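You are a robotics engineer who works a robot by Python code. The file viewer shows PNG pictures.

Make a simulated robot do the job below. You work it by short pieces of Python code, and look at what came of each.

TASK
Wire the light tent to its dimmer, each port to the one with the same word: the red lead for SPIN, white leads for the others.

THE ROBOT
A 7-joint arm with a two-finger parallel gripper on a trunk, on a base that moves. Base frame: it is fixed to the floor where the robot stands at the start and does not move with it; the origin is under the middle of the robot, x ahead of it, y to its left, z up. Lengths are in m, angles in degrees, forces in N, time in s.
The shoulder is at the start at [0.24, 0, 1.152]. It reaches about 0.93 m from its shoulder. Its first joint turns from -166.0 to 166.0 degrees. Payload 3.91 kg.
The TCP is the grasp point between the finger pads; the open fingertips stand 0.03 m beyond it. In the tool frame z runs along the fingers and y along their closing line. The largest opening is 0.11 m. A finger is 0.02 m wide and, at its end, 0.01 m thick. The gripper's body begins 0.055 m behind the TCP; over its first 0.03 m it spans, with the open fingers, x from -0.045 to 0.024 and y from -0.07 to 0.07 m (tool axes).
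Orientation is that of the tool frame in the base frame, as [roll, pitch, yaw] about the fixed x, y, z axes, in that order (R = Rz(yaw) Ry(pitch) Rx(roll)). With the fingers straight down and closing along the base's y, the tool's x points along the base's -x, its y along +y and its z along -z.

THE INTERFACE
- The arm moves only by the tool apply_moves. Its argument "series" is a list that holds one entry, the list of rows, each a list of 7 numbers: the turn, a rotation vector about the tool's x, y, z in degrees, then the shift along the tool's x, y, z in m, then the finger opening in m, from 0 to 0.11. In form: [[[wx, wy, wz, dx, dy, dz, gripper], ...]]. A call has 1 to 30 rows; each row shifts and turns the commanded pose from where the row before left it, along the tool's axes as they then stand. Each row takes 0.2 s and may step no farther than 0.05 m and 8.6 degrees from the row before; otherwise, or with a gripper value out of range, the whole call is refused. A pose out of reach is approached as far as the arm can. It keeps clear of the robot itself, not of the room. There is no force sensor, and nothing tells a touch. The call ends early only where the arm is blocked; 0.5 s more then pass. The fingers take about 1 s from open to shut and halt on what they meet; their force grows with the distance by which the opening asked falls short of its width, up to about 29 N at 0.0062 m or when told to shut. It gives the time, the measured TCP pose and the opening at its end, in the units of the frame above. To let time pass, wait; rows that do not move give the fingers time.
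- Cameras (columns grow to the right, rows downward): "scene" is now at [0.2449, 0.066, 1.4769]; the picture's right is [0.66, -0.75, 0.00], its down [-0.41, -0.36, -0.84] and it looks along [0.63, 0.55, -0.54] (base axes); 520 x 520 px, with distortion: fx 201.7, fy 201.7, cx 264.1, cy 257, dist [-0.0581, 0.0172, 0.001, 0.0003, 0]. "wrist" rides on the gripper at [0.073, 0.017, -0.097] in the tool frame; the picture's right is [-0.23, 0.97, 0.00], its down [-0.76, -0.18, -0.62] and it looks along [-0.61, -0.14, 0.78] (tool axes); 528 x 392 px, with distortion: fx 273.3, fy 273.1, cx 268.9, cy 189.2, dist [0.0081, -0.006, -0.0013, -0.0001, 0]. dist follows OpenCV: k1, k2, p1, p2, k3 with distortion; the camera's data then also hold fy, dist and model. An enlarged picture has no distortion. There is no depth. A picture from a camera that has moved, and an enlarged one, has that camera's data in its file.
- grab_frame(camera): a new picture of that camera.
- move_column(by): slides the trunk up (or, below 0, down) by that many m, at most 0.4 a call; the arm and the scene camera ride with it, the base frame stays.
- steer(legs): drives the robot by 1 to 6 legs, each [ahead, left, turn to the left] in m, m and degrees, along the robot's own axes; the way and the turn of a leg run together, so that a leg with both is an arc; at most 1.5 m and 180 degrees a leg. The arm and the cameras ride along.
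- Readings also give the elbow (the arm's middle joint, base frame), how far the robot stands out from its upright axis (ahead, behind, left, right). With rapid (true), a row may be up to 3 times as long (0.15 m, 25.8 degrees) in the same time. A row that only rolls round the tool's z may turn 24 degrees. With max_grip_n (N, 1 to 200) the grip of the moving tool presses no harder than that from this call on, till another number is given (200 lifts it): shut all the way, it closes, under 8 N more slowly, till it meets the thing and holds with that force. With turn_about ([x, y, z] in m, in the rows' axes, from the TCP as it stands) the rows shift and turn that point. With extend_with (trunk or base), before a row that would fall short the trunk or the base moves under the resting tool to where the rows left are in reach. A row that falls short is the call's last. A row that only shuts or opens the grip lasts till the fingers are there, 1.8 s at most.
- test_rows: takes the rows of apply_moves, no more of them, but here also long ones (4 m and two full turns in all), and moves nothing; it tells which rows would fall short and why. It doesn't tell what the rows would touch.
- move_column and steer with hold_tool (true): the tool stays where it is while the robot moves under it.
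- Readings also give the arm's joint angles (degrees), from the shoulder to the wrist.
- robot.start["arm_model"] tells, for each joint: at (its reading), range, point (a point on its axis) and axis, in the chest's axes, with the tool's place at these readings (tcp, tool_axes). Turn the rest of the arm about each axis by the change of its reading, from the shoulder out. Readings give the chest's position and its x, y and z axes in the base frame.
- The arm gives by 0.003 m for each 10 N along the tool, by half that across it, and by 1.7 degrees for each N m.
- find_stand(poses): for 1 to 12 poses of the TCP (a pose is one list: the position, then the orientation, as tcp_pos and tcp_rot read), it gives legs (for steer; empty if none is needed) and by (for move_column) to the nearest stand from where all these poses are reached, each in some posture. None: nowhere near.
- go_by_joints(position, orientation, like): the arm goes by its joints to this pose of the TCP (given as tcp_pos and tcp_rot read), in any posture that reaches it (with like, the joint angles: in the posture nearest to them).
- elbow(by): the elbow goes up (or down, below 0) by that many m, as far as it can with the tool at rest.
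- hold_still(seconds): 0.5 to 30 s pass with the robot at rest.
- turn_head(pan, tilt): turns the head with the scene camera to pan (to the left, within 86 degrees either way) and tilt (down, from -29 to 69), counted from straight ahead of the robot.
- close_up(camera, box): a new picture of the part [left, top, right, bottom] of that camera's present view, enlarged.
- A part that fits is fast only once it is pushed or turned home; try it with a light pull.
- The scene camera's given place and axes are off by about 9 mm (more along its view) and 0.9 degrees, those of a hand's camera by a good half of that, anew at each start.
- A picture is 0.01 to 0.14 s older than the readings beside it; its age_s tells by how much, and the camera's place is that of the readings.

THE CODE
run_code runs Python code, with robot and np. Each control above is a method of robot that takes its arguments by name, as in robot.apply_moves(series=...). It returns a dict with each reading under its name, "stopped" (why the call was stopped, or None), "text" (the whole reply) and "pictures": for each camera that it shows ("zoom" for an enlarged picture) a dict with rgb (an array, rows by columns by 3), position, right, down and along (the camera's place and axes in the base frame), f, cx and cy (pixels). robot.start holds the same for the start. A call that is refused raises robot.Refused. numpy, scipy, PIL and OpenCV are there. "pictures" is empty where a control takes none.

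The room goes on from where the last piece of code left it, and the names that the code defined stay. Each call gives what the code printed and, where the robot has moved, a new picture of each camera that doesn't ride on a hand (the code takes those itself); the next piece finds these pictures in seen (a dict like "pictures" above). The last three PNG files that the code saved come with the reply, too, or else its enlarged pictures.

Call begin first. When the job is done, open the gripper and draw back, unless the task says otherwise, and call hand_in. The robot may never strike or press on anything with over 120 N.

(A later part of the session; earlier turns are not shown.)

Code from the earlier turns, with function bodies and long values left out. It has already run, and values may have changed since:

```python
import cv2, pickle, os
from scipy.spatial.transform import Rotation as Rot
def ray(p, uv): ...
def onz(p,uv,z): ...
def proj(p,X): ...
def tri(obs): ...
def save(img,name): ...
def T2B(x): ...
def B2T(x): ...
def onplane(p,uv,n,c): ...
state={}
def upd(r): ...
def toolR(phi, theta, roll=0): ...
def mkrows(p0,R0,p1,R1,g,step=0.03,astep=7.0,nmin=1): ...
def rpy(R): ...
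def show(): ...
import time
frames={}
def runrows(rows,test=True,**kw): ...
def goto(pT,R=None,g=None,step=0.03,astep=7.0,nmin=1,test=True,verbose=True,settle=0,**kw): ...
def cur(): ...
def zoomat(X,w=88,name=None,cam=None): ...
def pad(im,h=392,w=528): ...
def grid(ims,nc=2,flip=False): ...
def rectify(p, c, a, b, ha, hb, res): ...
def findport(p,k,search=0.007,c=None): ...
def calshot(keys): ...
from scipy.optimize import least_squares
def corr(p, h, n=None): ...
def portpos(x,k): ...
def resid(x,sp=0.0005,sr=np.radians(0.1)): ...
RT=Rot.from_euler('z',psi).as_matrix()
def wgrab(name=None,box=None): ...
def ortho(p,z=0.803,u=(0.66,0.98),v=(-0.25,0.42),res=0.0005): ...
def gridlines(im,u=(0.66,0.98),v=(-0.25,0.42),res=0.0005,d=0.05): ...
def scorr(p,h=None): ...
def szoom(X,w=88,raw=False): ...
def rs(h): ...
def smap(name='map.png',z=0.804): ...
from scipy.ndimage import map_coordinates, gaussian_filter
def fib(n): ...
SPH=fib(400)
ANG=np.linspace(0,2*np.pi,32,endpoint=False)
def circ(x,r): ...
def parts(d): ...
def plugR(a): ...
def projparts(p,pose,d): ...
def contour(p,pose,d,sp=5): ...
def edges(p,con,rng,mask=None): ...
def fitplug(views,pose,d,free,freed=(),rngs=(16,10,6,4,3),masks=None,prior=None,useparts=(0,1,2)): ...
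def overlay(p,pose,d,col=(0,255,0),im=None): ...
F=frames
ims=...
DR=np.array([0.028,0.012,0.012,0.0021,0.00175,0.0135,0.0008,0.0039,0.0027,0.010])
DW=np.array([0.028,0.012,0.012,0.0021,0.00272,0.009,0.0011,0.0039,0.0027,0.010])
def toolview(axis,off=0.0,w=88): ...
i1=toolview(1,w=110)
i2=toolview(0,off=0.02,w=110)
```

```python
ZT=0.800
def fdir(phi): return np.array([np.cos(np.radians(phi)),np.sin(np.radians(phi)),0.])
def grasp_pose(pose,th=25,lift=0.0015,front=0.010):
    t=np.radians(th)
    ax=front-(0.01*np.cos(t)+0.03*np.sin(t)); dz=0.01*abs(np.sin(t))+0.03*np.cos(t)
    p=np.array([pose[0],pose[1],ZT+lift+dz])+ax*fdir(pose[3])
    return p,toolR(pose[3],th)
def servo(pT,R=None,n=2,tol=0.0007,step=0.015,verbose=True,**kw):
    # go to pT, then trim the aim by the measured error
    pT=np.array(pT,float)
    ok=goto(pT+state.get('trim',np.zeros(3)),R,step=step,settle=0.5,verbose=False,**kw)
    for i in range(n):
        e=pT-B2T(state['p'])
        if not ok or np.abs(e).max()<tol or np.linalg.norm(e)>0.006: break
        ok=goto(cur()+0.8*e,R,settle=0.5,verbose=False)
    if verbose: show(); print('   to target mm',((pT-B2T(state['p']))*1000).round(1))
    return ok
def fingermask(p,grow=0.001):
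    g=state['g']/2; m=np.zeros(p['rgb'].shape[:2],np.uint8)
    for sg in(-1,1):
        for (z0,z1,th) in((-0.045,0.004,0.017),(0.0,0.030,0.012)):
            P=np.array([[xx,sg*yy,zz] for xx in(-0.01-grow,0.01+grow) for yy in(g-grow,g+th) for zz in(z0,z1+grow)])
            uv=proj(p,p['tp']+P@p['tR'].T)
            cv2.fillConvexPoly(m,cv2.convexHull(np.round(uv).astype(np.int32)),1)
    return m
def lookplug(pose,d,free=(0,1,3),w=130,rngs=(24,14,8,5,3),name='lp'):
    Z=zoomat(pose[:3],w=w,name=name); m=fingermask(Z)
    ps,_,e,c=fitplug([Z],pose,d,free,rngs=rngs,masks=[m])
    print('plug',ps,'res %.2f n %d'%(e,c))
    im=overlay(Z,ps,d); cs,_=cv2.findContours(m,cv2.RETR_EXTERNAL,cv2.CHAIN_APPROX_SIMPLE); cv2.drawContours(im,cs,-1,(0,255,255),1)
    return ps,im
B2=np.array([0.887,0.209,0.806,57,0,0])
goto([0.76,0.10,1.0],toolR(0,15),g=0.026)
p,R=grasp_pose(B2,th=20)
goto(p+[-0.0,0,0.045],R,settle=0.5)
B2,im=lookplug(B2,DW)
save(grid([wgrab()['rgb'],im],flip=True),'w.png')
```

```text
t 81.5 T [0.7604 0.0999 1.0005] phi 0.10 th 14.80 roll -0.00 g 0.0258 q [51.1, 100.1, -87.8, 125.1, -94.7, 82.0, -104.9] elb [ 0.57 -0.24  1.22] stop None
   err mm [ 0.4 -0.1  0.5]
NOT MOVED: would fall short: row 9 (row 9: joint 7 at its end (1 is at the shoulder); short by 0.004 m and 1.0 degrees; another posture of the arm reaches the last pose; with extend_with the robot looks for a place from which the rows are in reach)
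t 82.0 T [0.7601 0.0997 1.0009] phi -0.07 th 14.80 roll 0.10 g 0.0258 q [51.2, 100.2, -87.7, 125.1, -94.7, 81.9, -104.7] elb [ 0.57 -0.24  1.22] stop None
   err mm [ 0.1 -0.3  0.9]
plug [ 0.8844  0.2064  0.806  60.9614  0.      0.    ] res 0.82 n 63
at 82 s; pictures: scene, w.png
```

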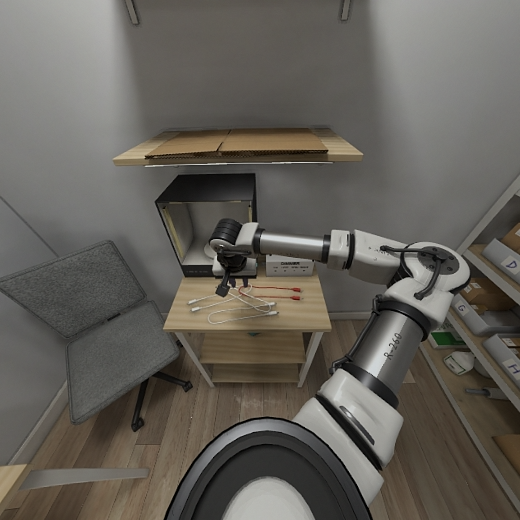

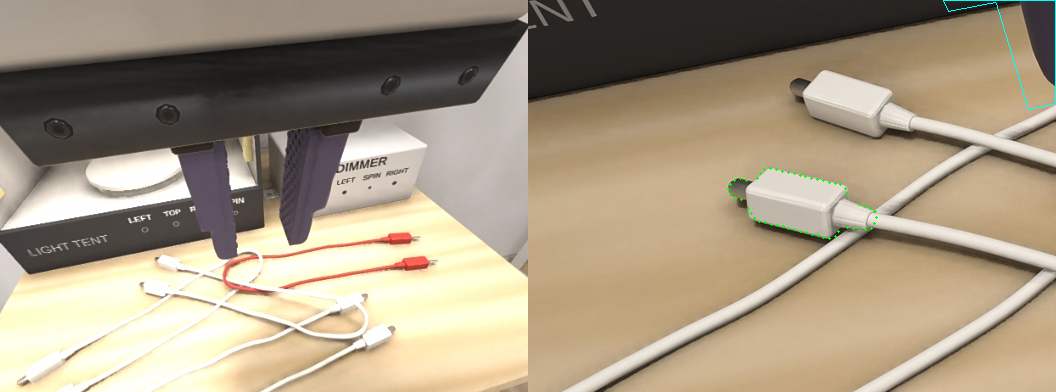

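```python
AM=robot.start['arm_model']; Q0=np.array(AM['at']); PT=np.array(AM['point']); AX=np.array(AM['axis']); AX/=np.linalg.norm(AX,axis=1,keepdims=True)
RNG=np.array(AM['range']); TA=np.array(AM['tool_axes']).T
def fk(q,full=False):
    R=np.eye(3); t=np.zeros(3); pts=[]
    for i in range(7):
        pts.append(R@PT[i]+t)
        Ri=Rot.from_rotvec(AX[i]*np.radians(q[i]-Q0[i])).as_matrix()
        t=t+R@(PT[i]-Ri@PT[i]); R=R@Ri
    cp=np.array(state['r']['chest position']); cA=np.array(state['r']['chest axes']).T
    p=cp+cA@(R@np.array(AM['tcp'])+t); Rt=cA@R@TA
    return (p,Rt,B2T(cp+np.array(pts)@cA.T)) if full else (p,Rt)
def ik(pT,R,q0,w=1e-4):
    q0=np.array(q0,float)
    def f(q):
        p,Rt=fk(q); return np.r_[(p-T2B(pT))*10,Rot.from_matrix(R.T@Rt).as_rotvec(),w*(q-q0)]
    s=least_squares(f,np.clip(q0,RNG[:,0]+1,RNG[:,1]-1),bounds=(RNG[:,0],RNG[:,1]))
    return s.x,np.linalg.norm(s.fun[:6])
print(B2T(fk(state['q'])[0]),B2T(state['p']))
q=np.array(state['q']); qf=q.copy(); qf[4]+=180; qf[5]*=-1; qf[6]+=180
for nm,(p,R) in {'B2':([0.88,0.2,0.833],toolR(57,25)),'A1':([0.828,0.295,0.833],toolR(112,25)),'R1':([0.882,-0.1,0.833],toolR(-100,25)),'C1':([0.81,0.01,0.833],toolR(-82,25)),
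   'tLEFT':([0.93,0.2176,0.866],toolR(0,25)),'dRIGHT':([0.93,-0.142,0.866],toolR(0,25)),'dTOP':([0.93,-0.022,0.866],toolR(0,25)),'high':([0.74,-0.1,1.36],toolR(30,25)),'flip':([0.74,0.08,1.0],toolR(50,60))}.items():
    a,e=ik(p,R,q); b,e2=ik(p,R,qf); print(nm,a.round(0),round(e,3),'|',b.round(0),round(e2,3))
```

```text
[0.7621 0.0991 1.0009] [0.7601 0.0997 1.0009]
B2 [  31.   96. -115.   96.  -91.   39. -172.] 0.007 | [  36.   81. -102.   96.   78.  -54.    5.] 0.0
A1 [   7.  112. -147.   90. -164.  -27. -117.] 0.257 | [ 23.  72. -90.  83.  93. -72. -55.] 0.0
R1 [  44.   85. -105.   83. -109.   94.  -39.] 0.0 | [  44.   85. -105.   83.   71.  -94.  141.] 0.0
C1 [  43.   85. -106.  104. -113.   97.  -34.] 0.0 | [  43.   85. -106.  105.   67.  -97.  146.] 0.0
tLEFT [  23.   87. -102.   89. -117.   69. -106.] 0.0 | [  23.   87. -102.   89.   63.  -69.   74.] 0.0
dRIGHT [  63.   88. -103.   92. -107.   56. -144.] 0.0 | [  63.   88. -103.   92.   73.  -56.   36.] 0.0
dTOP [  52.   89. -104.   97. -113.   60. -127.] 0.0 | [  52.   89. -104.   97.   67.  -60.   53.] 0.0
high [  68.  106.  -40.   94.  -69.  111. -169.] 0.0 | [  68.  106.  -40.   94.  111. -111.   11.] 0.0
flip [  82.   95. -102.  140. -115.   20. -158.] 0.0 | [  82.   95. -102.  140.   65.  -20.   22.] 0.0
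at 82 s; pictures: none, as the robot has not moved
```

```python
if goto([0.72,0.13,1.04],toolR(45,60),settle=0.5):
    q=np.array(state['q']); qf=q.copy(); qf[4]+=180; qf[5]*=-1; qf[6]+=180
    print(qf)
    for s in np.linspace(0,1,7): print(B2T(fk(q+(qf-q)*s)[0]))
    r=upd(robot.go_by_joints(position=[float(a) for a in state['cp']],orientation=[float(a) for a in rpy(state['cR'])],like=[float(a) for a in qf])); print(r['text']); show()
```

```text
NOT MOVED: would fall short: row 9 (row 9: joint 4 at its end (1 is at the shoulder); short by 0.005 m and 3.0 degrees; the last pose is in reach with the trunk moved by -0.05 m; with extend_with the robot looks for a place from which the rows are in reach)
t 82.5 T [0.7601 0.0997 1.001 ] phi -0.07 th 14.80 roll 0.10 g 0.0258 q [51.2, 100.2, -87.7, 125.1, -94.7, 81.9, -104.7] elb [ 0.58 -0.23  1.22] stop None
   err mm [ 0.1 -0.3  1. ]
at 83 s; pictures: scene
```

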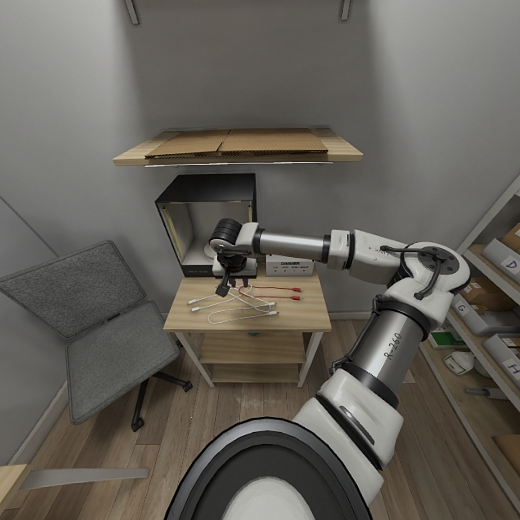

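```python
if goto([0.77,0.10,1.0],toolR(45,58),settle=0.5):
    q=np.array(state['q']); qf=q.copy(); qf[4]+=180; qf[5]*=-1; qf[6]+=180
    print(qf)
    path=np.array([B2T(fk(q+(qf-q)*s)[0]) for s in np.linspace(0,1,7)]); print(path)
    if path[:,0].max()<0.87 and path[:,2].min()>0.92:
        r=upd(robot.go_by_joints(position=[float(a) for a in state['cp']],orientation=[float(a) for a in rpy(state['cR'])],like=[float(a) for a in qf])); print(r['text']); show()
```

```text
t 85.3 T [0.77   0.0999 1.0013] phi 44.86 th 58.20 roll -0.21 g 0.0258 q [76.1, 86.2, -96.6, 137.5, -123.6, 34.1, -149.0] elb [ 0.45 -0.32  1.12] stop None
   err mm [ 0.  -0.1  1.3]
[ 76.1  86.2 -96.6 137.5  56.4 -34.1  31. ]
[[0.7693 0.0992 1.0021]
 [0.7297 0.1434 1.0258]
 [0.7209 0.1631 1.0709]
 [0.7432 0.1568 1.1042]
 [0.7766 0.134  1.1015]
 [0.7928 0.1104 1.0604]
 [0.7694 0.0991 1.002 ]]
time: 89.9
tcp_pos: [0.7035, 0.3263, 1.0009]
tcp_rot: [-179.9, 57.8, -117.6]
grip_width: 0.0258
joint angles: [76.1, 84.4, -96.0, 137.5, 57.5, -35.8, 29.0]
elbow: [0.518, -0.1741, 1.1149]
trunk travel left (down, up): [-0.668, 0.014]
robot x, y, heading: [0.0743, 0.04, 17.2]
stands out: [0.722, 0.34, 0.34, 0.406]
chest position: [0.2085, 0.0837, 1.1529]
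chest axes: [[0.9551, 0.2964, 0.0001], [-0.2964, 0.9551, 0.0], [-0.0001, 0.0, 1.0]]
head pan, tilt: [0.1, 42.0]
t 89.9 T [0.7689 0.101  1.0009] phi 44.92 th 57.80 roll -0.05 g 0.0258 q [76.1, 84.4, -96.0, 137.5, 57.5, -35.8, 29.0] elb [ 0.44 -0.32  1.11] stop None
at 90 s; pictures: scene
```

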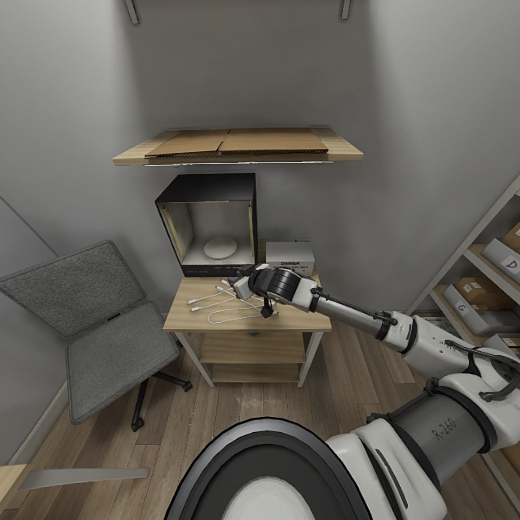

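```python
B2=np.array([0.887,0.209,0.806,57,0,0])
p,R=grasp_pose(B2,th=20)
goto([0.83,0.16,0.95],R)
goto(p+[-0.0,0,0.04],R,settle=0.5)
B2,im=lookplug(B2,DW,free=(0,1,3,4))
save(grid([wgrab()['rgb'],im],flip=True),'w.png')
```

```text
t 91.6 T [0.8285 0.1605 0.9492] phi 56.83 th 20.10 roll 0.09 g 0.0258 q [43.4, 100.3, -98.8, 109.5, 93.9, -58.4, 8.8] elb [ 0.61 -0.2   1.21] stop None
   err mm [-1.5  0.5 -0.8]
t 93.4 T [0.8789 0.2    0.8742] phi 56.83 th 20.10 roll 0.09 g 0.0258 q [32.4, 91.9, -105.4, 94.9, 88.6, -54.5, 5.9] elb [ 0.65 -0.15  1.16] stop None
   err mm [-2.8 -0.9  1.1]
plug [ 0.8859  0.2065  0.806  59.481   0.9523  0.    ] res 1.11 n 79
at 93 s; pictures: scene, w.png
```

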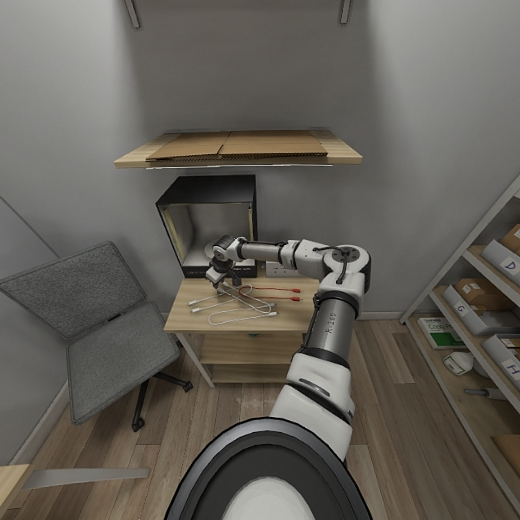

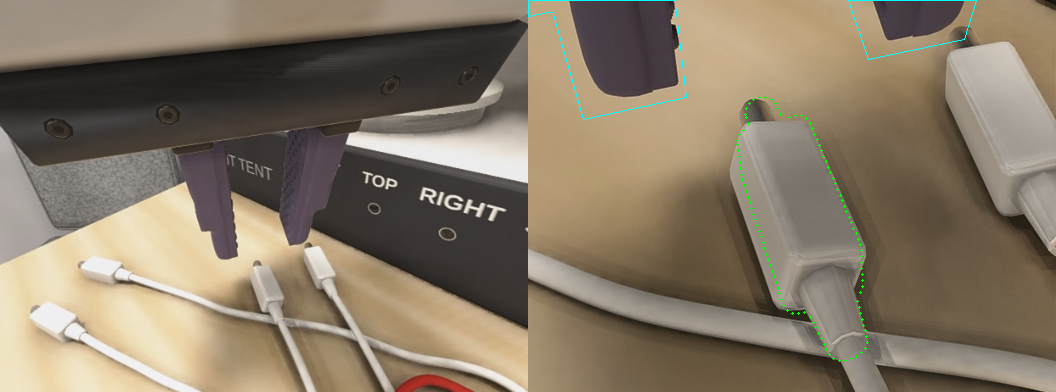

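```python
def score(p,pose,d,mask=None):
    con=[c for c in contour(p,pose,d) if 3<c[5][0]<p['rgb'].shape[1]-4 and 3<c[5][1]<p['rgb'].shape[0]-4 and (mask is None or not mask[int(c[5][1]),int(c[5][0])])]
    edges(p,[],3); sm=p['_sm']
    Q=np.array([c[5] for c in con]); Nn=np.array([c[4] for c in con])
    def smp(P): return np.stack([map_coordinates(sm[...,ch],[P[:,1],P[:,0]],order=1,mode='nearest') for ch in range(4)],1)
    return np.minimum(np.linalg.norm(smp(Q+1.5*Nn)-smp(Q-1.5*Nn),axis=1),0.2).mean()
def multifit(Z,pose,d,free,mask=None,n=14,sig=(0.001,0.001,0.0005,3,3,8),seed=0,prior=None):
    rs_=np.random.RandomState(seed); res=[]
    for i in range(n):
        p0=np.array(pose,float)
        if i: p0[list(free)]+=(rs_.randn(6)*np.array(sig))[list(free)]
        try: ps,_,e,c=fitplug([Z],p0,d,free,rngs=(14,8,5,3),masks=[mask],prior=prior)
        except Exception as ex: continue
        res.append((score(Z,ps,d,mask),e,c,ps))
    res.sort(key=lambda a:-a[0]); return res
t=time.time()
Z=frames['lp']; res=multifit(Z,B2,DW,(0,1,3,4,5),fingermask(Z))
for r_ in res[:5]: print(r_)
print(time.time()-t)
save(grid([overlay(Z,res[0][3],DW),Z['rgb']],flip=True),'w.png')
```

```text
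(np.float32(0.13105583), np.float64(0.38576028011068386), 115, array([ 0.8854,  0.2067,  0.806 , 61.0107,  0.9626, 20.9697]))
(np.float32(0.13104722), np.float64(0.38622060325730617), 115, array([ 0.8854,  0.2067,  0.806 , 61.0102,  0.947 , 21.0004]))
(np.float32(0.1310405), np.float64(0.3910927419637334), 115, array([ 0.8854,  0.2067,  0.806 , 61.0132,  0.9386, 20.983 ]))
(np.float32(0.1310328), np.float64(0.3854590276813427), 115, array([ 0.8854,  0.2067,  0.806 , 61.0127,  0.9519, 20.9982]))
(np.float32(0.13102053), np.float64(0.38429373082675317), 115, array([ 0.8854,  0.2067,  0.806 , 61.0098,  0.9516, 21.0058]))
6.716320037841797
at 93 s; pictures: w.png
```

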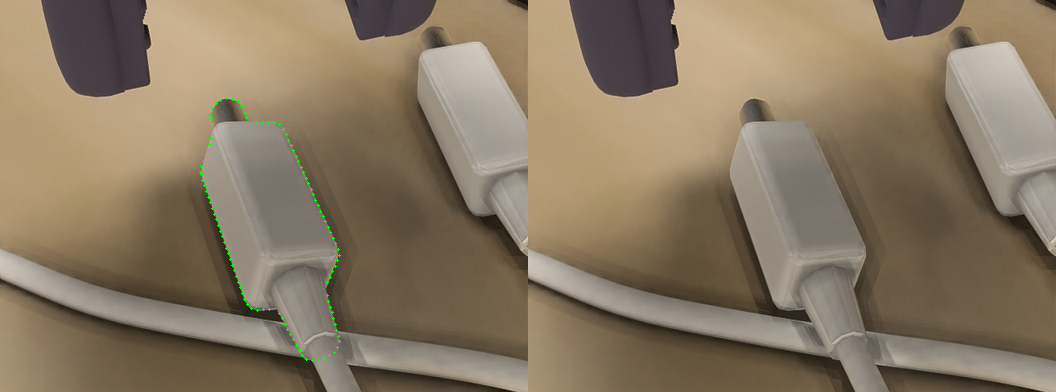

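```python
def restz(roll): 
    a=np.radians(abs((roll+45)%90-45)); return ZT+0.0039*(np.cos(a)+np.sin(a))+0.0021
def lookplug(pose,d,w=130,name='lp',n=10,sig=(0.001,0.001,0.0005,3,2,10)):
    Z=zoomat(pose[:3],w=w,name=name); m=fingermask(Z)
    res=multifit(Z,pose,d,(0,1,3,4,5),m,n=n,sig=sig,prior=[1,1,1,100,2,100])
    ps=res[0][3].copy(); z=restz(ps[5]); cam=B2T(Z['position']); ps[:3]=cam+(ps[:3]-cam)*(z-cam[2])/(ps[2]-cam[2])
    ps,_,e,c=fitplug([Z],ps,d,(0,1,3,4,5),rngs=(5,3),masks=[m],prior=[1,1,1,100,2,100])
    print('plug',ps,'res %.2f n %d score %.3f'%(e,c,res[0][0]))
    return ps,overlay(Z,ps,d)
def footprint(im,cam,pT,R,g):
    for sg in(-1,1):
        P=np.array([[-0.01,sg*g/2,0.03],[0.01,sg*g/2,0.03],[0.01,sg*(g/2+0.011),0.03],[-0.01,sg*(g/2+0.011),0.03]])
        X=B2T(T2B(pT)+P@R.T); X[:,2]=0.803
        cv2.polylines(im,[np.round(proj(cam,T2B(X))).astype(np.int32)],True,(255,0,255),1)
    return im
B2,im=lookplug(res[0][3],DW)
p,R=grasp_pose(B2,th=20,lift=0.003,front=0.012)
save(grid([footprint(im,frames['lp'],p,R,0.024)],1,flip=True),'w.png'); print(p)
```

```text
plug [ 0.8848  0.2061  0.8071 60.8811  0.2106 19.1178] res 0.17 n 124 score 0.129
[0.8811 0.1994 0.8346]
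at 93 s; pictures: w.png
```

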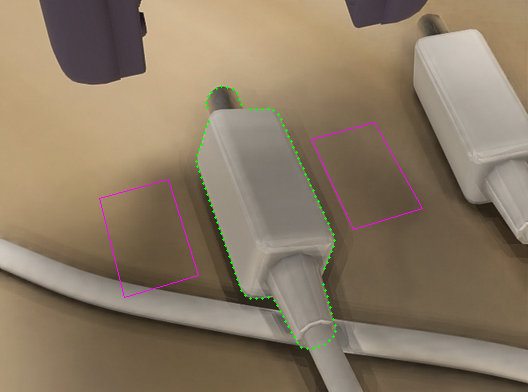

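```python
servo(p+[0,0,0.012],R,g=0.024)
goto(cur()-[0,0,0.012],step=0.006,settle=0.5)
a=zoomat(B2[:3],w=150)
upd(robot.apply_moves(series=[[[0,0,0,0,0,0,0.0]]],max_grip_n=25)); state['gc']=0.0
upd(robot.hold_still(seconds=0.5)); show()
b=zoomat(B2[:3],w=150)
save(grid([a['rgb'],b['rgb']],flip=True),'w.png')
```

```text
t 96.5 T [0.8818 0.199  0.8462] phi 60.93 th 20.10 roll 0.09 g 0.0238 q [32.0, 88.6, -106.4, 92.1, 88.2, -53.6, -0.6] elb [ 0.65 -0.14  1.14] stop None
   to target mm [-0.7  0.3  0.4]
t 98.1 T [0.8803 0.1986 0.8355] phi 60.87 th 20.10 roll 0.19 g 0.0238 q [31.9, 87.6, -107.0, 91.9, 87.2, -53.1, -0.4] elb [ 0.65 -0.14  1.13] stop None
   err mm [-0.9 -0.5  1. ]
t 99.5 T [0.8803 0.1987 0.8355] phi 60.87 th 20.10 roll 0.19 g 0.0108 q [31.9, 87.6, -107.0, 91.9, 87.2, -53.1, -0.4] elb [ 0.65 -0.14  1.13] stop None
at 100 s; pictures: scene, w.png
```

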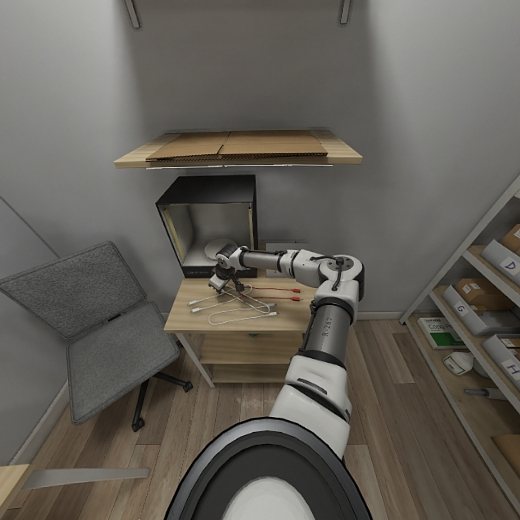

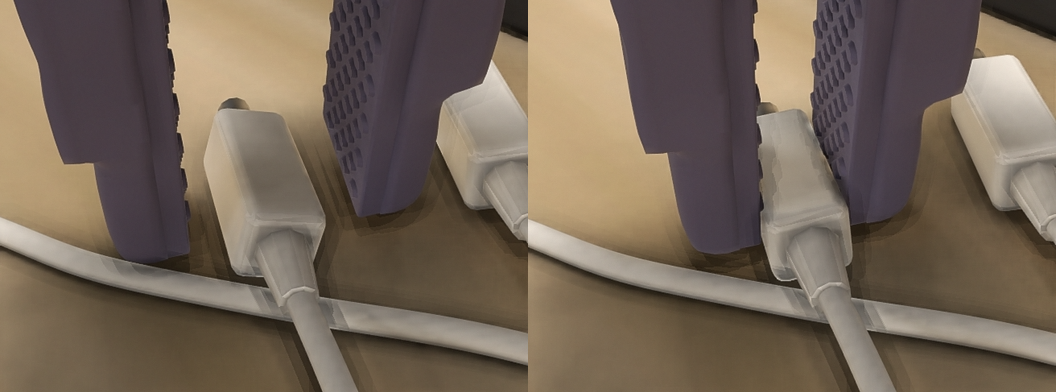

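```python
def sview(name='s.png',X=(0.83,0.085,0.85),w=170):
    p=szoom(X,w); save(p['rgb'],name); return p
def sv2(z=0.82):
    a=szoom([0.83,0.235,z],104); b=szoom([0.83,-0.055,z],104); return np.hstack([a['rgb'],b['rgb']])
goto(cur()+[-0.005,-0.005,0.04],step=0.01)
goto([0.80,0.12,0.96],toolR(45,20),step=0.012,settle=0.5)
i1=sv2()
goto([0.76,0.0,1.03],toolR(20,20),step=0.012,settle=0.5)
save(np.vstack([i1,sv2()]),'s.png'); save(grid([wgrab()['rgb']],1,flip=True),'w.png')
```

```text
t 100.9 T [0.8774 0.1939 0.8749] phi 60.83 th 19.90 roll 0.09 g 0.0108 q [33.9, 90.4, -103.6, 95.0, 89.3, -56.4, 0.0] elb [ 0.64 -0.16  1.15] stop None
   err mm [ 1.2 -0.2  0.4]
t 104.3 T [0.8006 0.121  0.9596] phi 45.30 th 20.10 roll 0.28 g 0.0108 q [51.4, 101.4, -96.8, 118.3, 89.3, -60.0, 22.9] elb [ 0.57 -0.24  1.22] stop None
   err mm [ 0.6  1.  -0.4]
t 107.9 T [0.7607 0.0006 1.03  ] phi 20.03 th 20.00 roll 0.09 g 0.0108 q [72.2, 106.1, -85.7, 128.1, 92.9, -67.2, 38.7] elb [ 0.46 -0.3   1.25] stop None
   err mm [0.7 0.6 0. ]
at 108 s; pictures: scene, s.png, w.png
```

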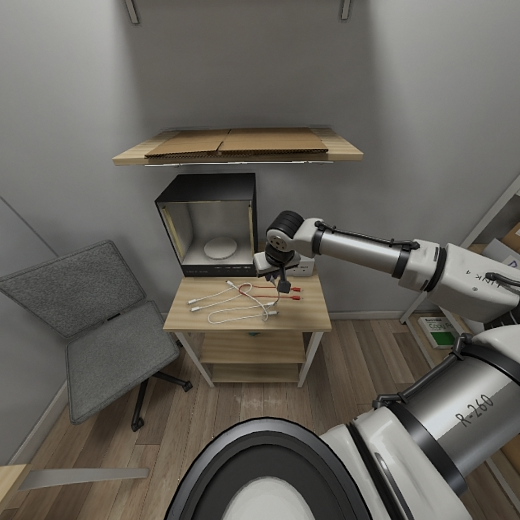

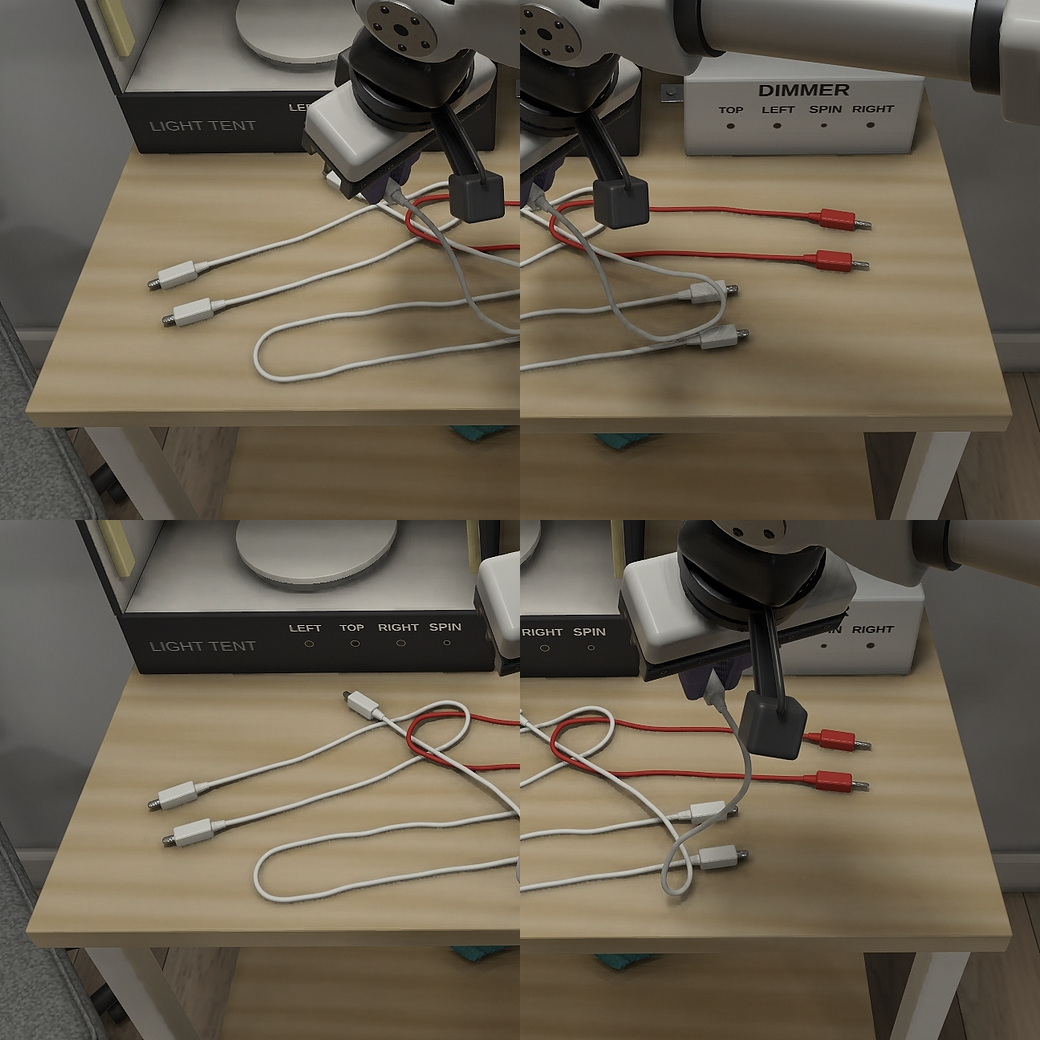

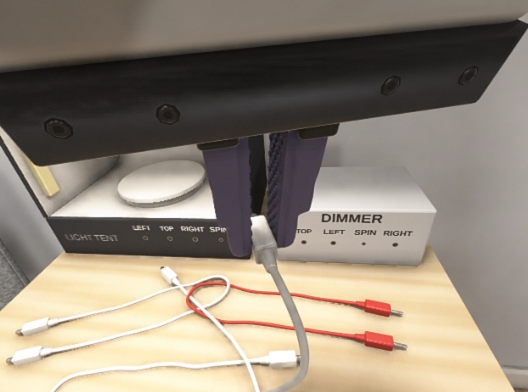

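```python
goto([0.69,-0.18,0.99],toolR(-10,20),step=0.012,settle=0.5)
i1=sv2()
goto([0.66,-0.25,0.99],toolR(-30,20),step=0.008,settle=0.5)
save(np.vstack([i1,sv2()]),'s.png')
```

```text
t 112.3 T [ 0.6893 -0.1802  0.9898] phi -9.97 th 19.90 roll 0.09 g 0.0108 q [99.2, 104.0, -90.4, 133.1, 85.4, -66.0, 47.1] elb [ 0.31 -0.33  1.24] stop None
   err mm [-0.7 -0.2 -0.2]
t 115.2 T [ 0.6593 -0.2498  0.9898] phi -30.13 th 19.90 roll -0.09 g 0.0108 q [106.3, 105.5, -91.2, 131.4, 83.6, -67.8, 58.8] elb [ 0.26 -0.33  1.24] stop None
   err mm [-0.7  0.2 -0.2]
at 115 s; pictures: scene, s.png
```

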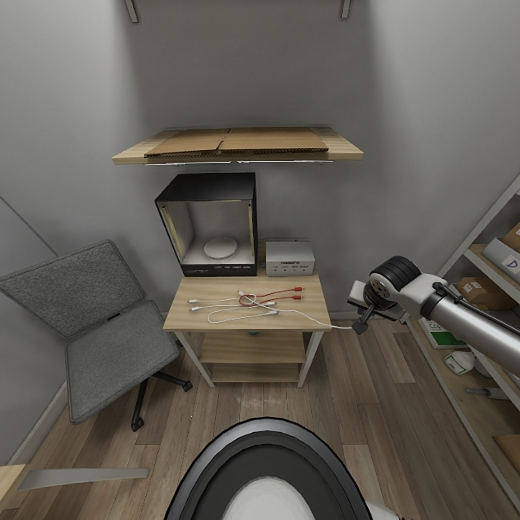

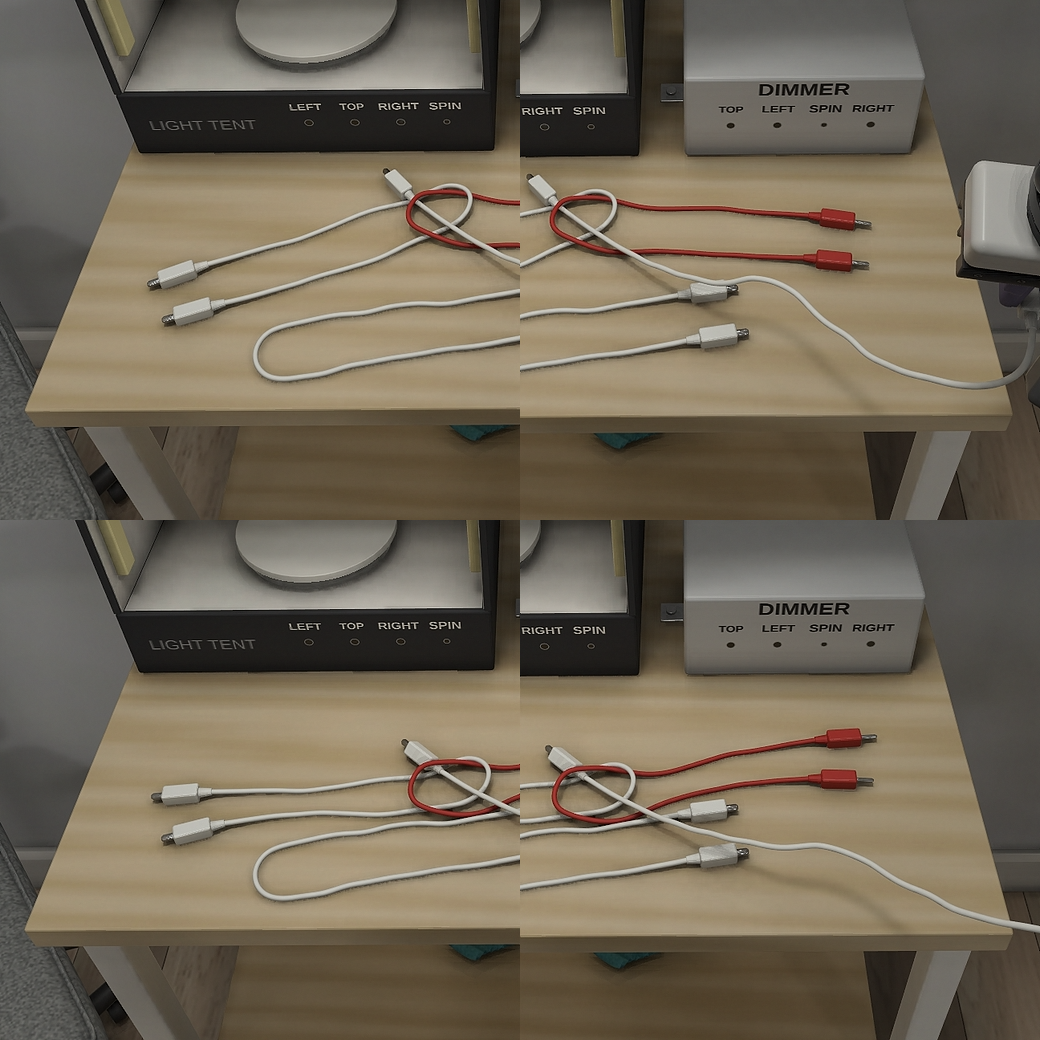

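```python
a,b=smap()
p=szoom([0.84,0.10,0.805],50); save(cv2.resize(p['rgb'],None,fx=1.5,fy=1.5,interpolation=cv2.INTER_CUBIC),'z.png')
```

```text
at 115 s; pictures: map.png, z.png
```

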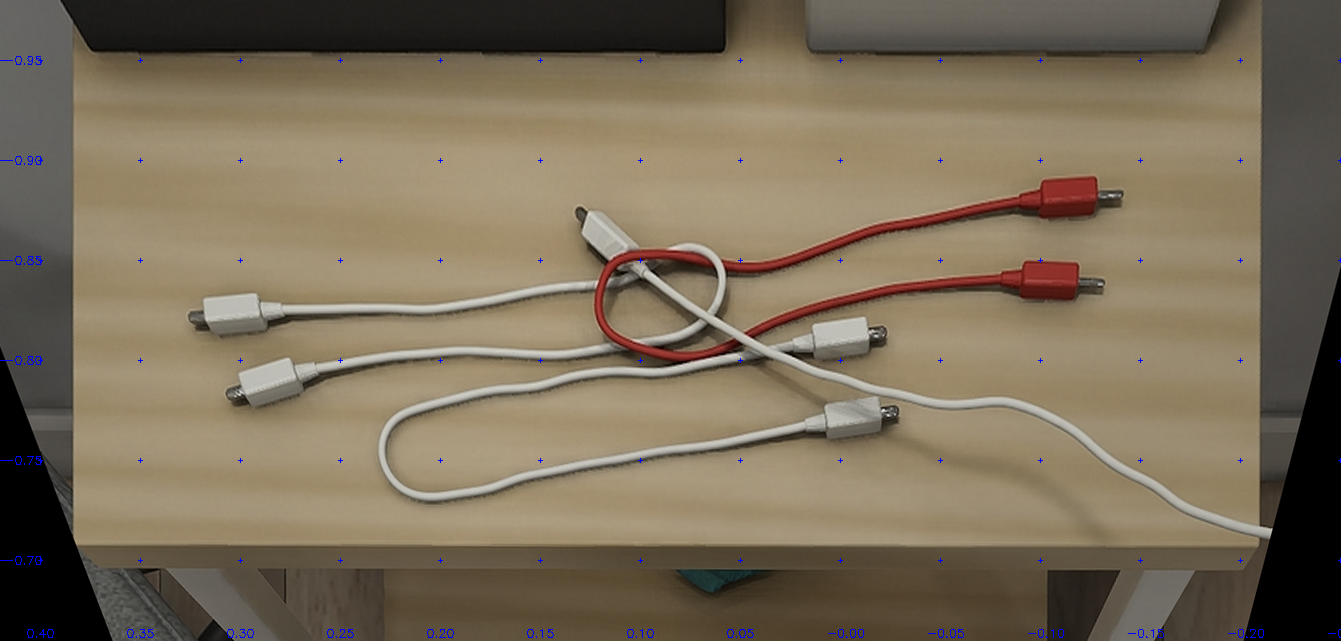

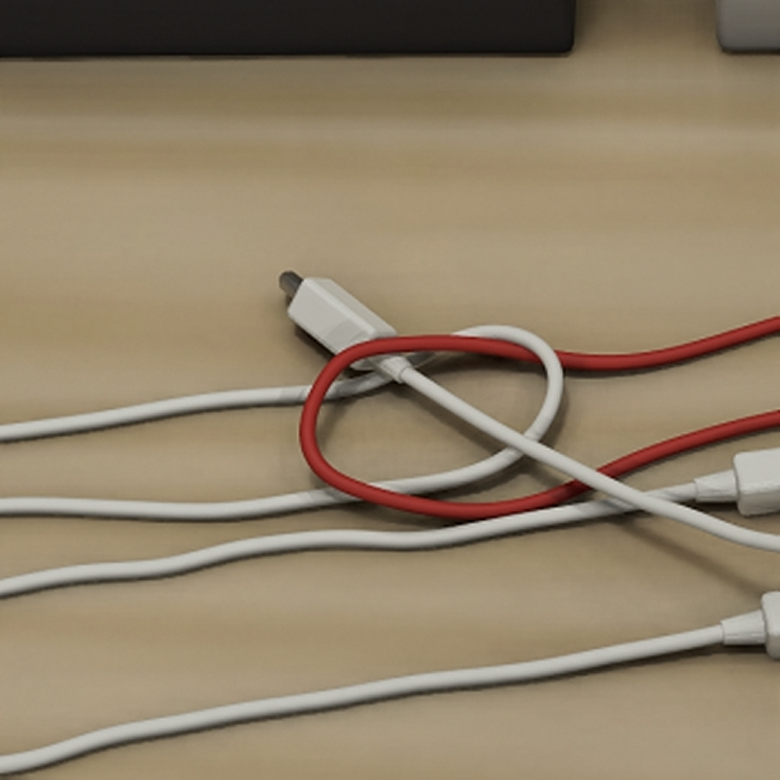

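```python
goto([0.68,-0.20,1.02],toolR(-20,20),step=0.012,settle=0.5)
def sbox(box): return scorr(robot.close_up(camera='scene',box=box)['pictures']['zoom'])
h1=sbox([100,110,200,210]); h1r=sbox([290,110,390,210])
r=upd(robot.move_column(by=-0.10,hold_tool=True)); show(); print(r['text'])
h2=sbox([95,75,195,175]); h2r=sbox([290,75,390,175])
save(np.vstack([np.hstack([h1['rgb'],h1r['rgb']]),np.hstack([h2['rgb'],h2r['rgb']])]),'s.png')
r=upd(robot.move_column(by=0.10,hold_tool=True)); show(); print(B2T(state['p']-state['cp']))
```

```text
t 117.5 T [ 0.6816 -0.2003  1.0202] phi -19.83 th 20.00 roll 0.19 g 0.0108 q [101.7, 106.7, -86.3, 132.6, 88.6, -69.0, 54.3] elb [ 0.29 -0.33  1.26] stop None
   err mm [ 1.6 -0.3  0.2]
t 119.7 T [ 0.6818 -0.1993  1.0218] phi -19.83 th 20.00 roll 0.19 g 0.0108 q [103.6, 112.0, -72.1, 127.0, 103.4, -76.5, 48.5] elb [ 0.28 -0.31  1.19] stop None
time: 119.7
tcp_pos: [0.7102, 0.0137, 1.0218]
tcp_rot: [179.8, 20.0, 177.5]
grip_width: 0.0108
joint angles: [103.6, 112.0, -72.1, 127.0, 103.4, -76.5, 48.5]
elbow: [0.3577, -0.2134, 1.1949]
trunk travel left (down, up): [-0.567, 0.115]
robot x, y, heading: [0.0743, 0.04, 17.2]
stands out: [0.622, 0.34, 0.34, 0.405]
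chest position: [0.2098, 0.0848, 1.0511]
chest axes: [[0.9551, 0.2964, -0.0001], [-0.2964, 0.9551, 0.0], [0.0001, 0.0, 1.0]]
head pan, tilt: [0.1, 42.0]
t 121.8 T [ 0.6802 -0.1998  1.0209] phi -19.83 th 20.00 roll 0.19 g 0.0108 q [101.7, 106.8, -86.6, 132.6, 88.5, -68.7, 54.4] elb [ 0.29 -0.33  1.26] stop None
[0.0002 0.0002 0.0009]
at 122 s; pictures: scene, s.png
```

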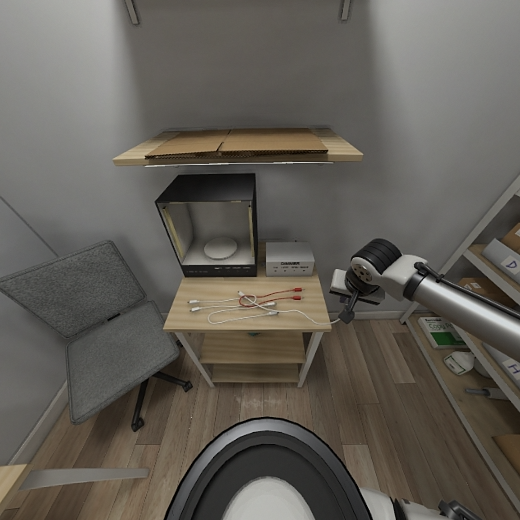

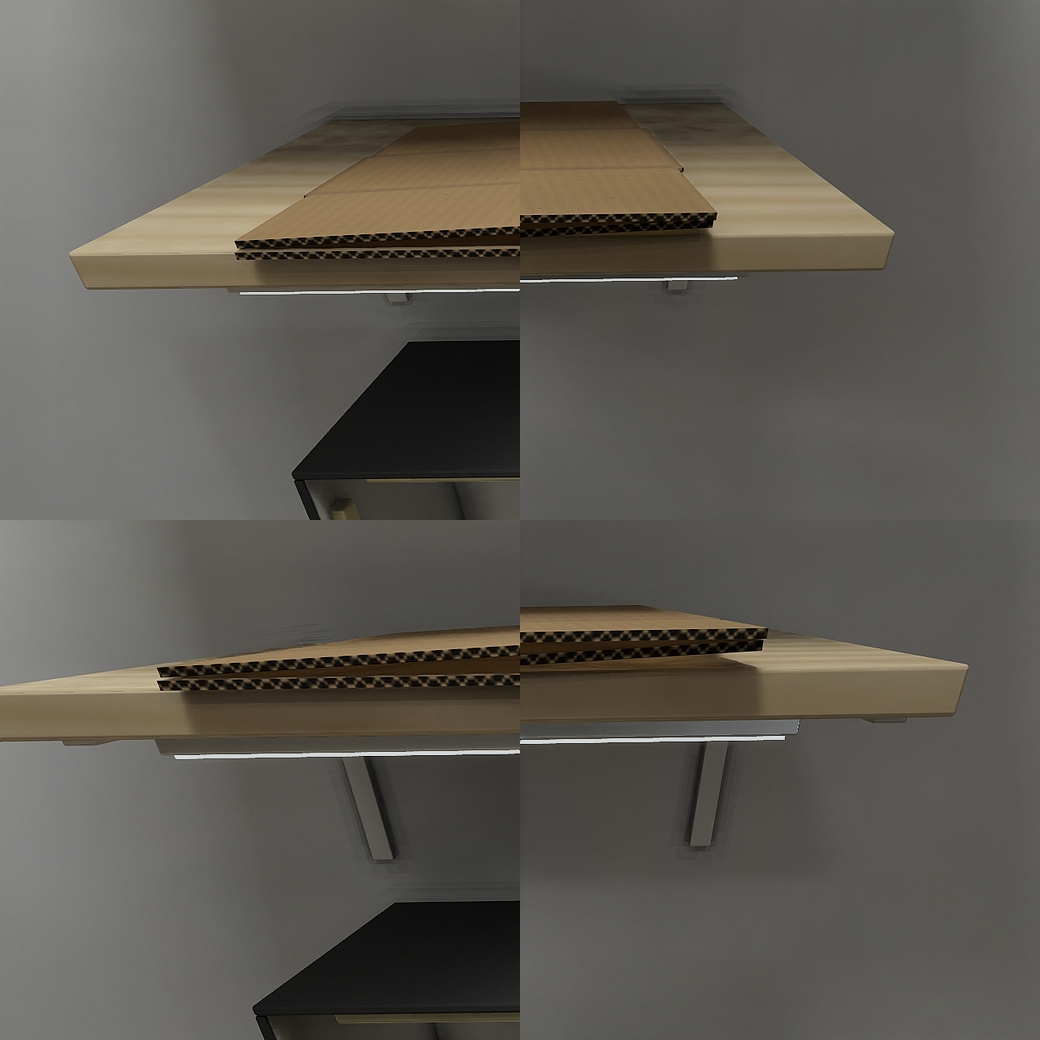

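```python
for n,a,b in [('shelf R top',(h1r,(894-520,232)),(h2r,(968-520,666-520))),('shelf R bot',(h1r,(885-520,268)),(h2r,(953-520,715-520))),('card R',(h1r,(717-520,213)),(h2r,(768-520,627-520))),('card L',(h1,(235,241)),(h2,(158,668-520))),('tent TL',(h1,(292,474)),(h2,(254,1008-520))),('tent back',(h1,(408,342)),(h2,(395,903-520))),('lamp',(h1r,(737-520,278)),(h2r,(785-520,738-520)))]:
    X,e=tri([a,b]); print(n,B2T(X),e)
```

```text
shelf R top [ 0.8771 -0.2201  1.3199] [array([ 0.1, -0.1]), array([-0.1,  0. ])]
shelf R bot [ 0.8796 -0.2216  1.3031] [array([-0.9, -0.2]), array([1.1, 0. ])]
card R [ 0.8558 -0.1266  1.3341] [array([-0.2, -0.1]), array([ 0.3, -0. ])]
card L [0.8644 0.3053 1.3263] [array([-0.5,  0. ]), array([ 0.6, -0.1])]
tent TL [0.9529 0.3759 1.1646] [array([ 0., -0.]), array([-0.1, -0. ])]
tent back [1.192  0.3765 1.1662] [array([ 0.2, -0.1]), array([-0.2,  0. ])]
lamp [ 0.8981 -0.1559  1.2937] [array([ 0.4, -0.1]), array([-0.4, -0. ])]
at 122 s; pictures: none, as the robot has not moved
```

```python
def sv1(X=(0.83,0.10,0.83),w=70): return szoom(X,w)['rgb']
ims=[]
goto([0.72,-0.08,1.15],toolR(-10,30),step=0.012)
goto([0.76,0.06,1.23],toolR(0,40),step=0.012,settle=0.5); ims.append(sv1())
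for i in range(3):
    goto(cur()+[0,0,0.02],step=0.005,settle=0.5); ims.append(sv1())
save(np.vstack([np.hstack(ims[:2]),np.hstack(ims[2:])]),'s.png')
```

```text
t 125.5 T [ 0.7209 -0.0794  1.1509] phi -10.30 th 29.70 roll -0.00 g 0.0108 q [88.1, 109.0, -64.8, 132.8, 94.9, -79.5, 61.7] elb [ 0.37 -0.32  1.28] stop None
   err mm [0.9 0.6 0.9]
t 129.3 T [0.7606 0.0615 1.2316] phi 0.16 th 40.00 roll 0.08 g 0.0108 q [63.1, 110.3, -57.2, 126.2, 88.6, -88.2, 69.3] elb [ 0.5  -0.26  1.3 ] stop None
   err mm [0.6 1.5 1.6]
t 131.4 T [0.7612 0.0592 1.2501] phi 0.23 th 40.00 roll 0.15 g 0.0108 q [60.9, 108.6, -54.2, 124.4, 88.5, -92.7, 68.0] elb [ 0.51 -0.26  1.29] stop None
   err mm [ 1.2 -0.8  0.1]
t 133.3 T [0.7622 0.0605 1.2715] phi 0.23 th 40.00 roll 0.15 g 0.0108 q [60.2, 109.9, -52.3, 121.5, 90.2, -94.2, 66.5] elb [ 0.51 -0.26  1.29] stop None
   err mm [2.2 0.5 1.5]
t 135.2 T [0.7616 0.06   1.2897] phi 0.23 th 40.00 roll 0.15 g 0.0108 q [59.6, 111.1, -50.5, 119.1, 91.6, -95.6, 65.3] elb [ 0.52 -0.25  1.3 ] stop None
   err mm [ 1.6 -0.  -0.3]
at 135 s; pictures: scene, s.png
```

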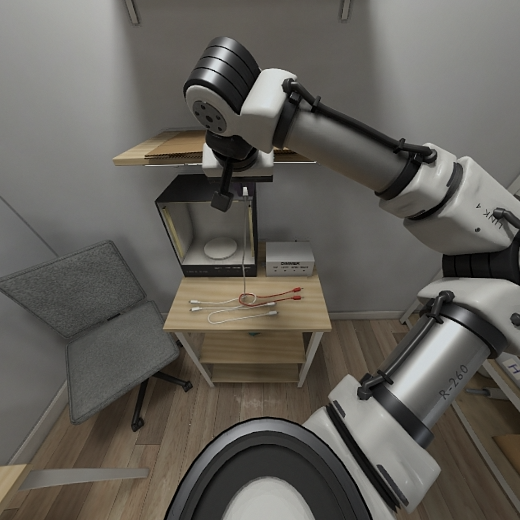

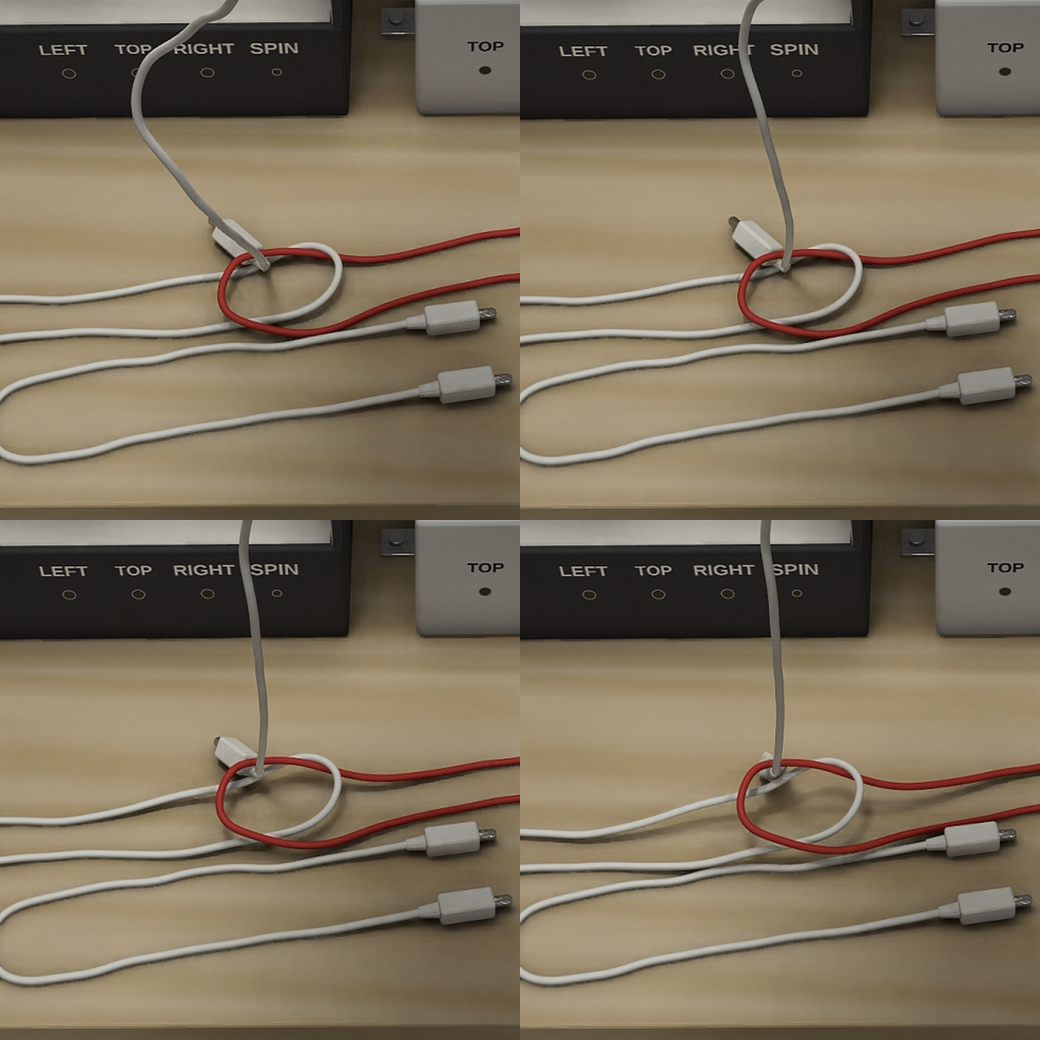

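```python
ims=[sv1((0.82,0.09,0.83),45)]
for i in range(3):
    goto(cur()+[0.003,0,0.012],step=0.004,settle=0.5); ims.append(sv1((0.82,0.09,0.83),45))
save(np.vstack([np.hstack(ims[:2]),np.hstack(ims[2:])]),'s.png')
```

```text
t 136.8 T [0.7638 0.0591 1.3039] phi 0.16 th 40.00 roll 0.08 g 0.0108 q [58.8, 112.0, -49.9, 116.8, 92.1, -96.3, 64.1] elb [ 0.51 -0.25  1.31] stop None
   err mm [ 0.8 -0.9  1.9]
t 138.6 T [0.7665 0.0597 1.315 ] phi 0.16 th 40.00 roll 0.08 g 0.0108 q [58.3, 112.8, -49.3, 114.9, 92.6, -97.0, 63.2] elb [ 0.52 -0.24  1.31] stop None
   err mm [ 0.5 -0.3  1. ]
t 140.6 T [0.7689 0.0596 1.3268] phi 0.16 th 40.00 roll 0.08 g 0.0108 q [58.1, 114.2, -49.2, 112.6, 93.4, -96.7, 61.9] elb [ 0.52 -0.24  1.32] stop None
   err mm [-0.1 -0.4  0.8]
at 141 s; pictures: scene, s.png
```

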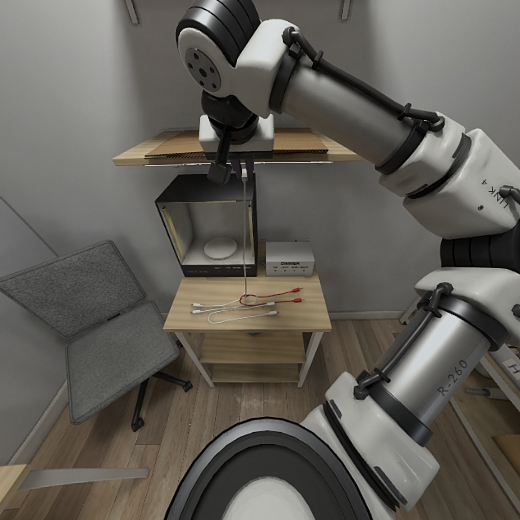

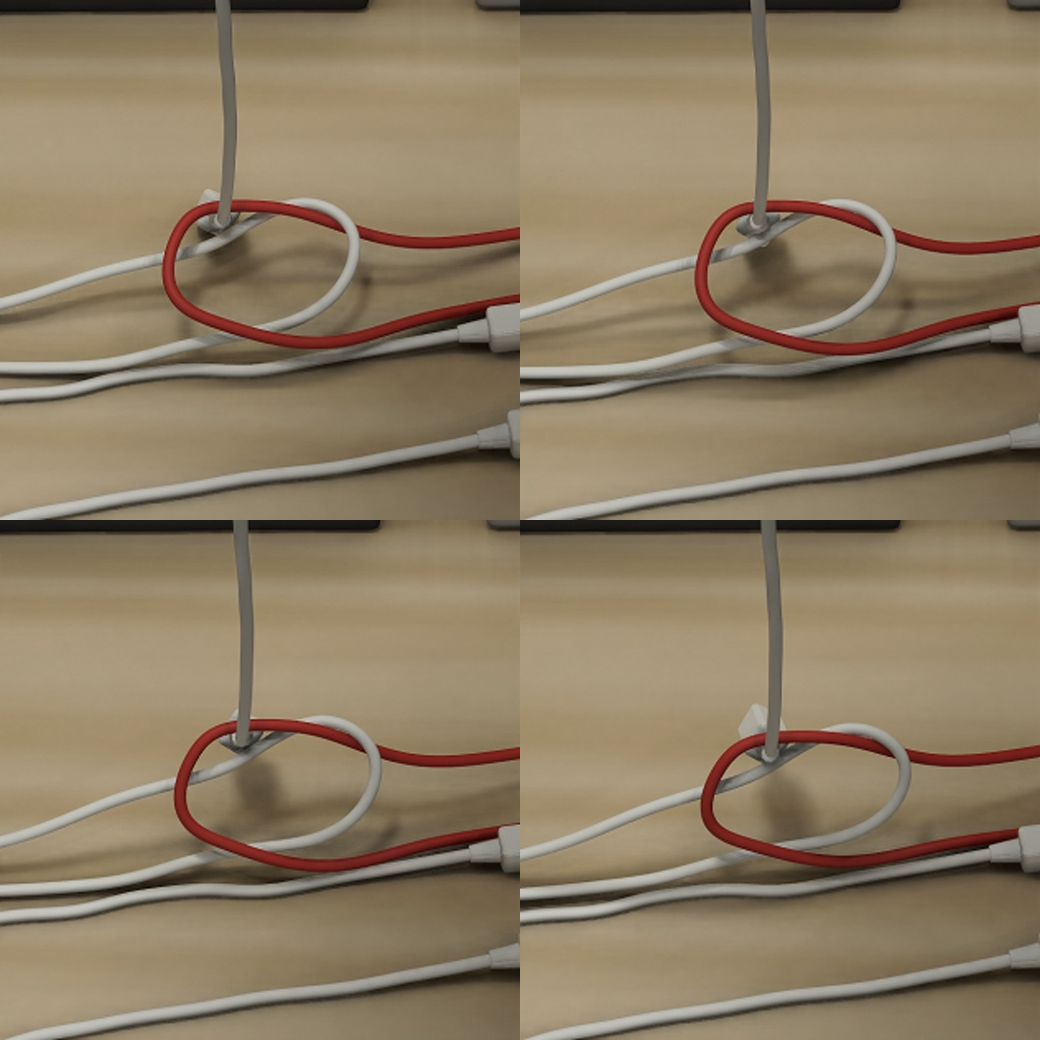

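```python
ims=[]
goto([0.795,0.085,1.32],step=0.004,settle=0.5); ims.append(sv1((0.82,0.09,0.83),60))
goto([0.795,0.085,1.285],step=0.004,settle=0.5); ims.append(sv1((0.82,0.09,0.83),60))
goto([0.79,0.07,1.25],step=0.004,settle=0.5); ims.append(sv1((0.82,0.09,0.83),60))
goto([0.76,0.02,1.20],step=0.008,settle=0.5); ims.append(sv1((0.82,0.09,0.83),60))
save(np.vstack([np.hstack(ims[:2]),np.hstack(ims[2:])]),'s.png')
```

```text
t 143.5 T [0.7958 0.0835 1.3224] phi 0.16 th 40.00 roll 0.08 g 0.0108 q [52.3, 114.5, -53.0, 109.1, 90.1, -96.6, 62.7] elb [ 0.54 -0.22  1.32] stop None
   err mm [ 0.8 -1.5  2.4]
t 146.1 T [0.7962 0.0847 1.287 ] phi 0.16 th 39.90 roll 0.08 g 0.0108 q [52.9, 111.5, -55.2, 113.8, 87.5, -95.1, 65.2] elb [ 0.54 -0.23  1.3 ] stop None
   err mm [ 1.2 -0.3  2. ]
t 149.2 T [0.791  0.0698 1.251 ] phi 0.16 th 40.10 roll 0.08 g 0.0108 q [56.3, 108.3, -57.0, 119.1, 85.5, -92.9, 66.2] elb [ 0.53 -0.25  1.28] stop None
   err mm [ 1.  -0.2  1. ]
t 152.3 T [0.7609 0.0187 1.2018] phi 0.16 th 40.10 roll 0.08 g 0.0108 q [66.6, 100.5, -57.0, 130.1, 83.1, -91.2, 64.8] elb [ 0.49 -0.29  1.24] stop None
   err mm [ 0.9 -1.3  1.8]
at 153 s; pictures: scene, s.png
```

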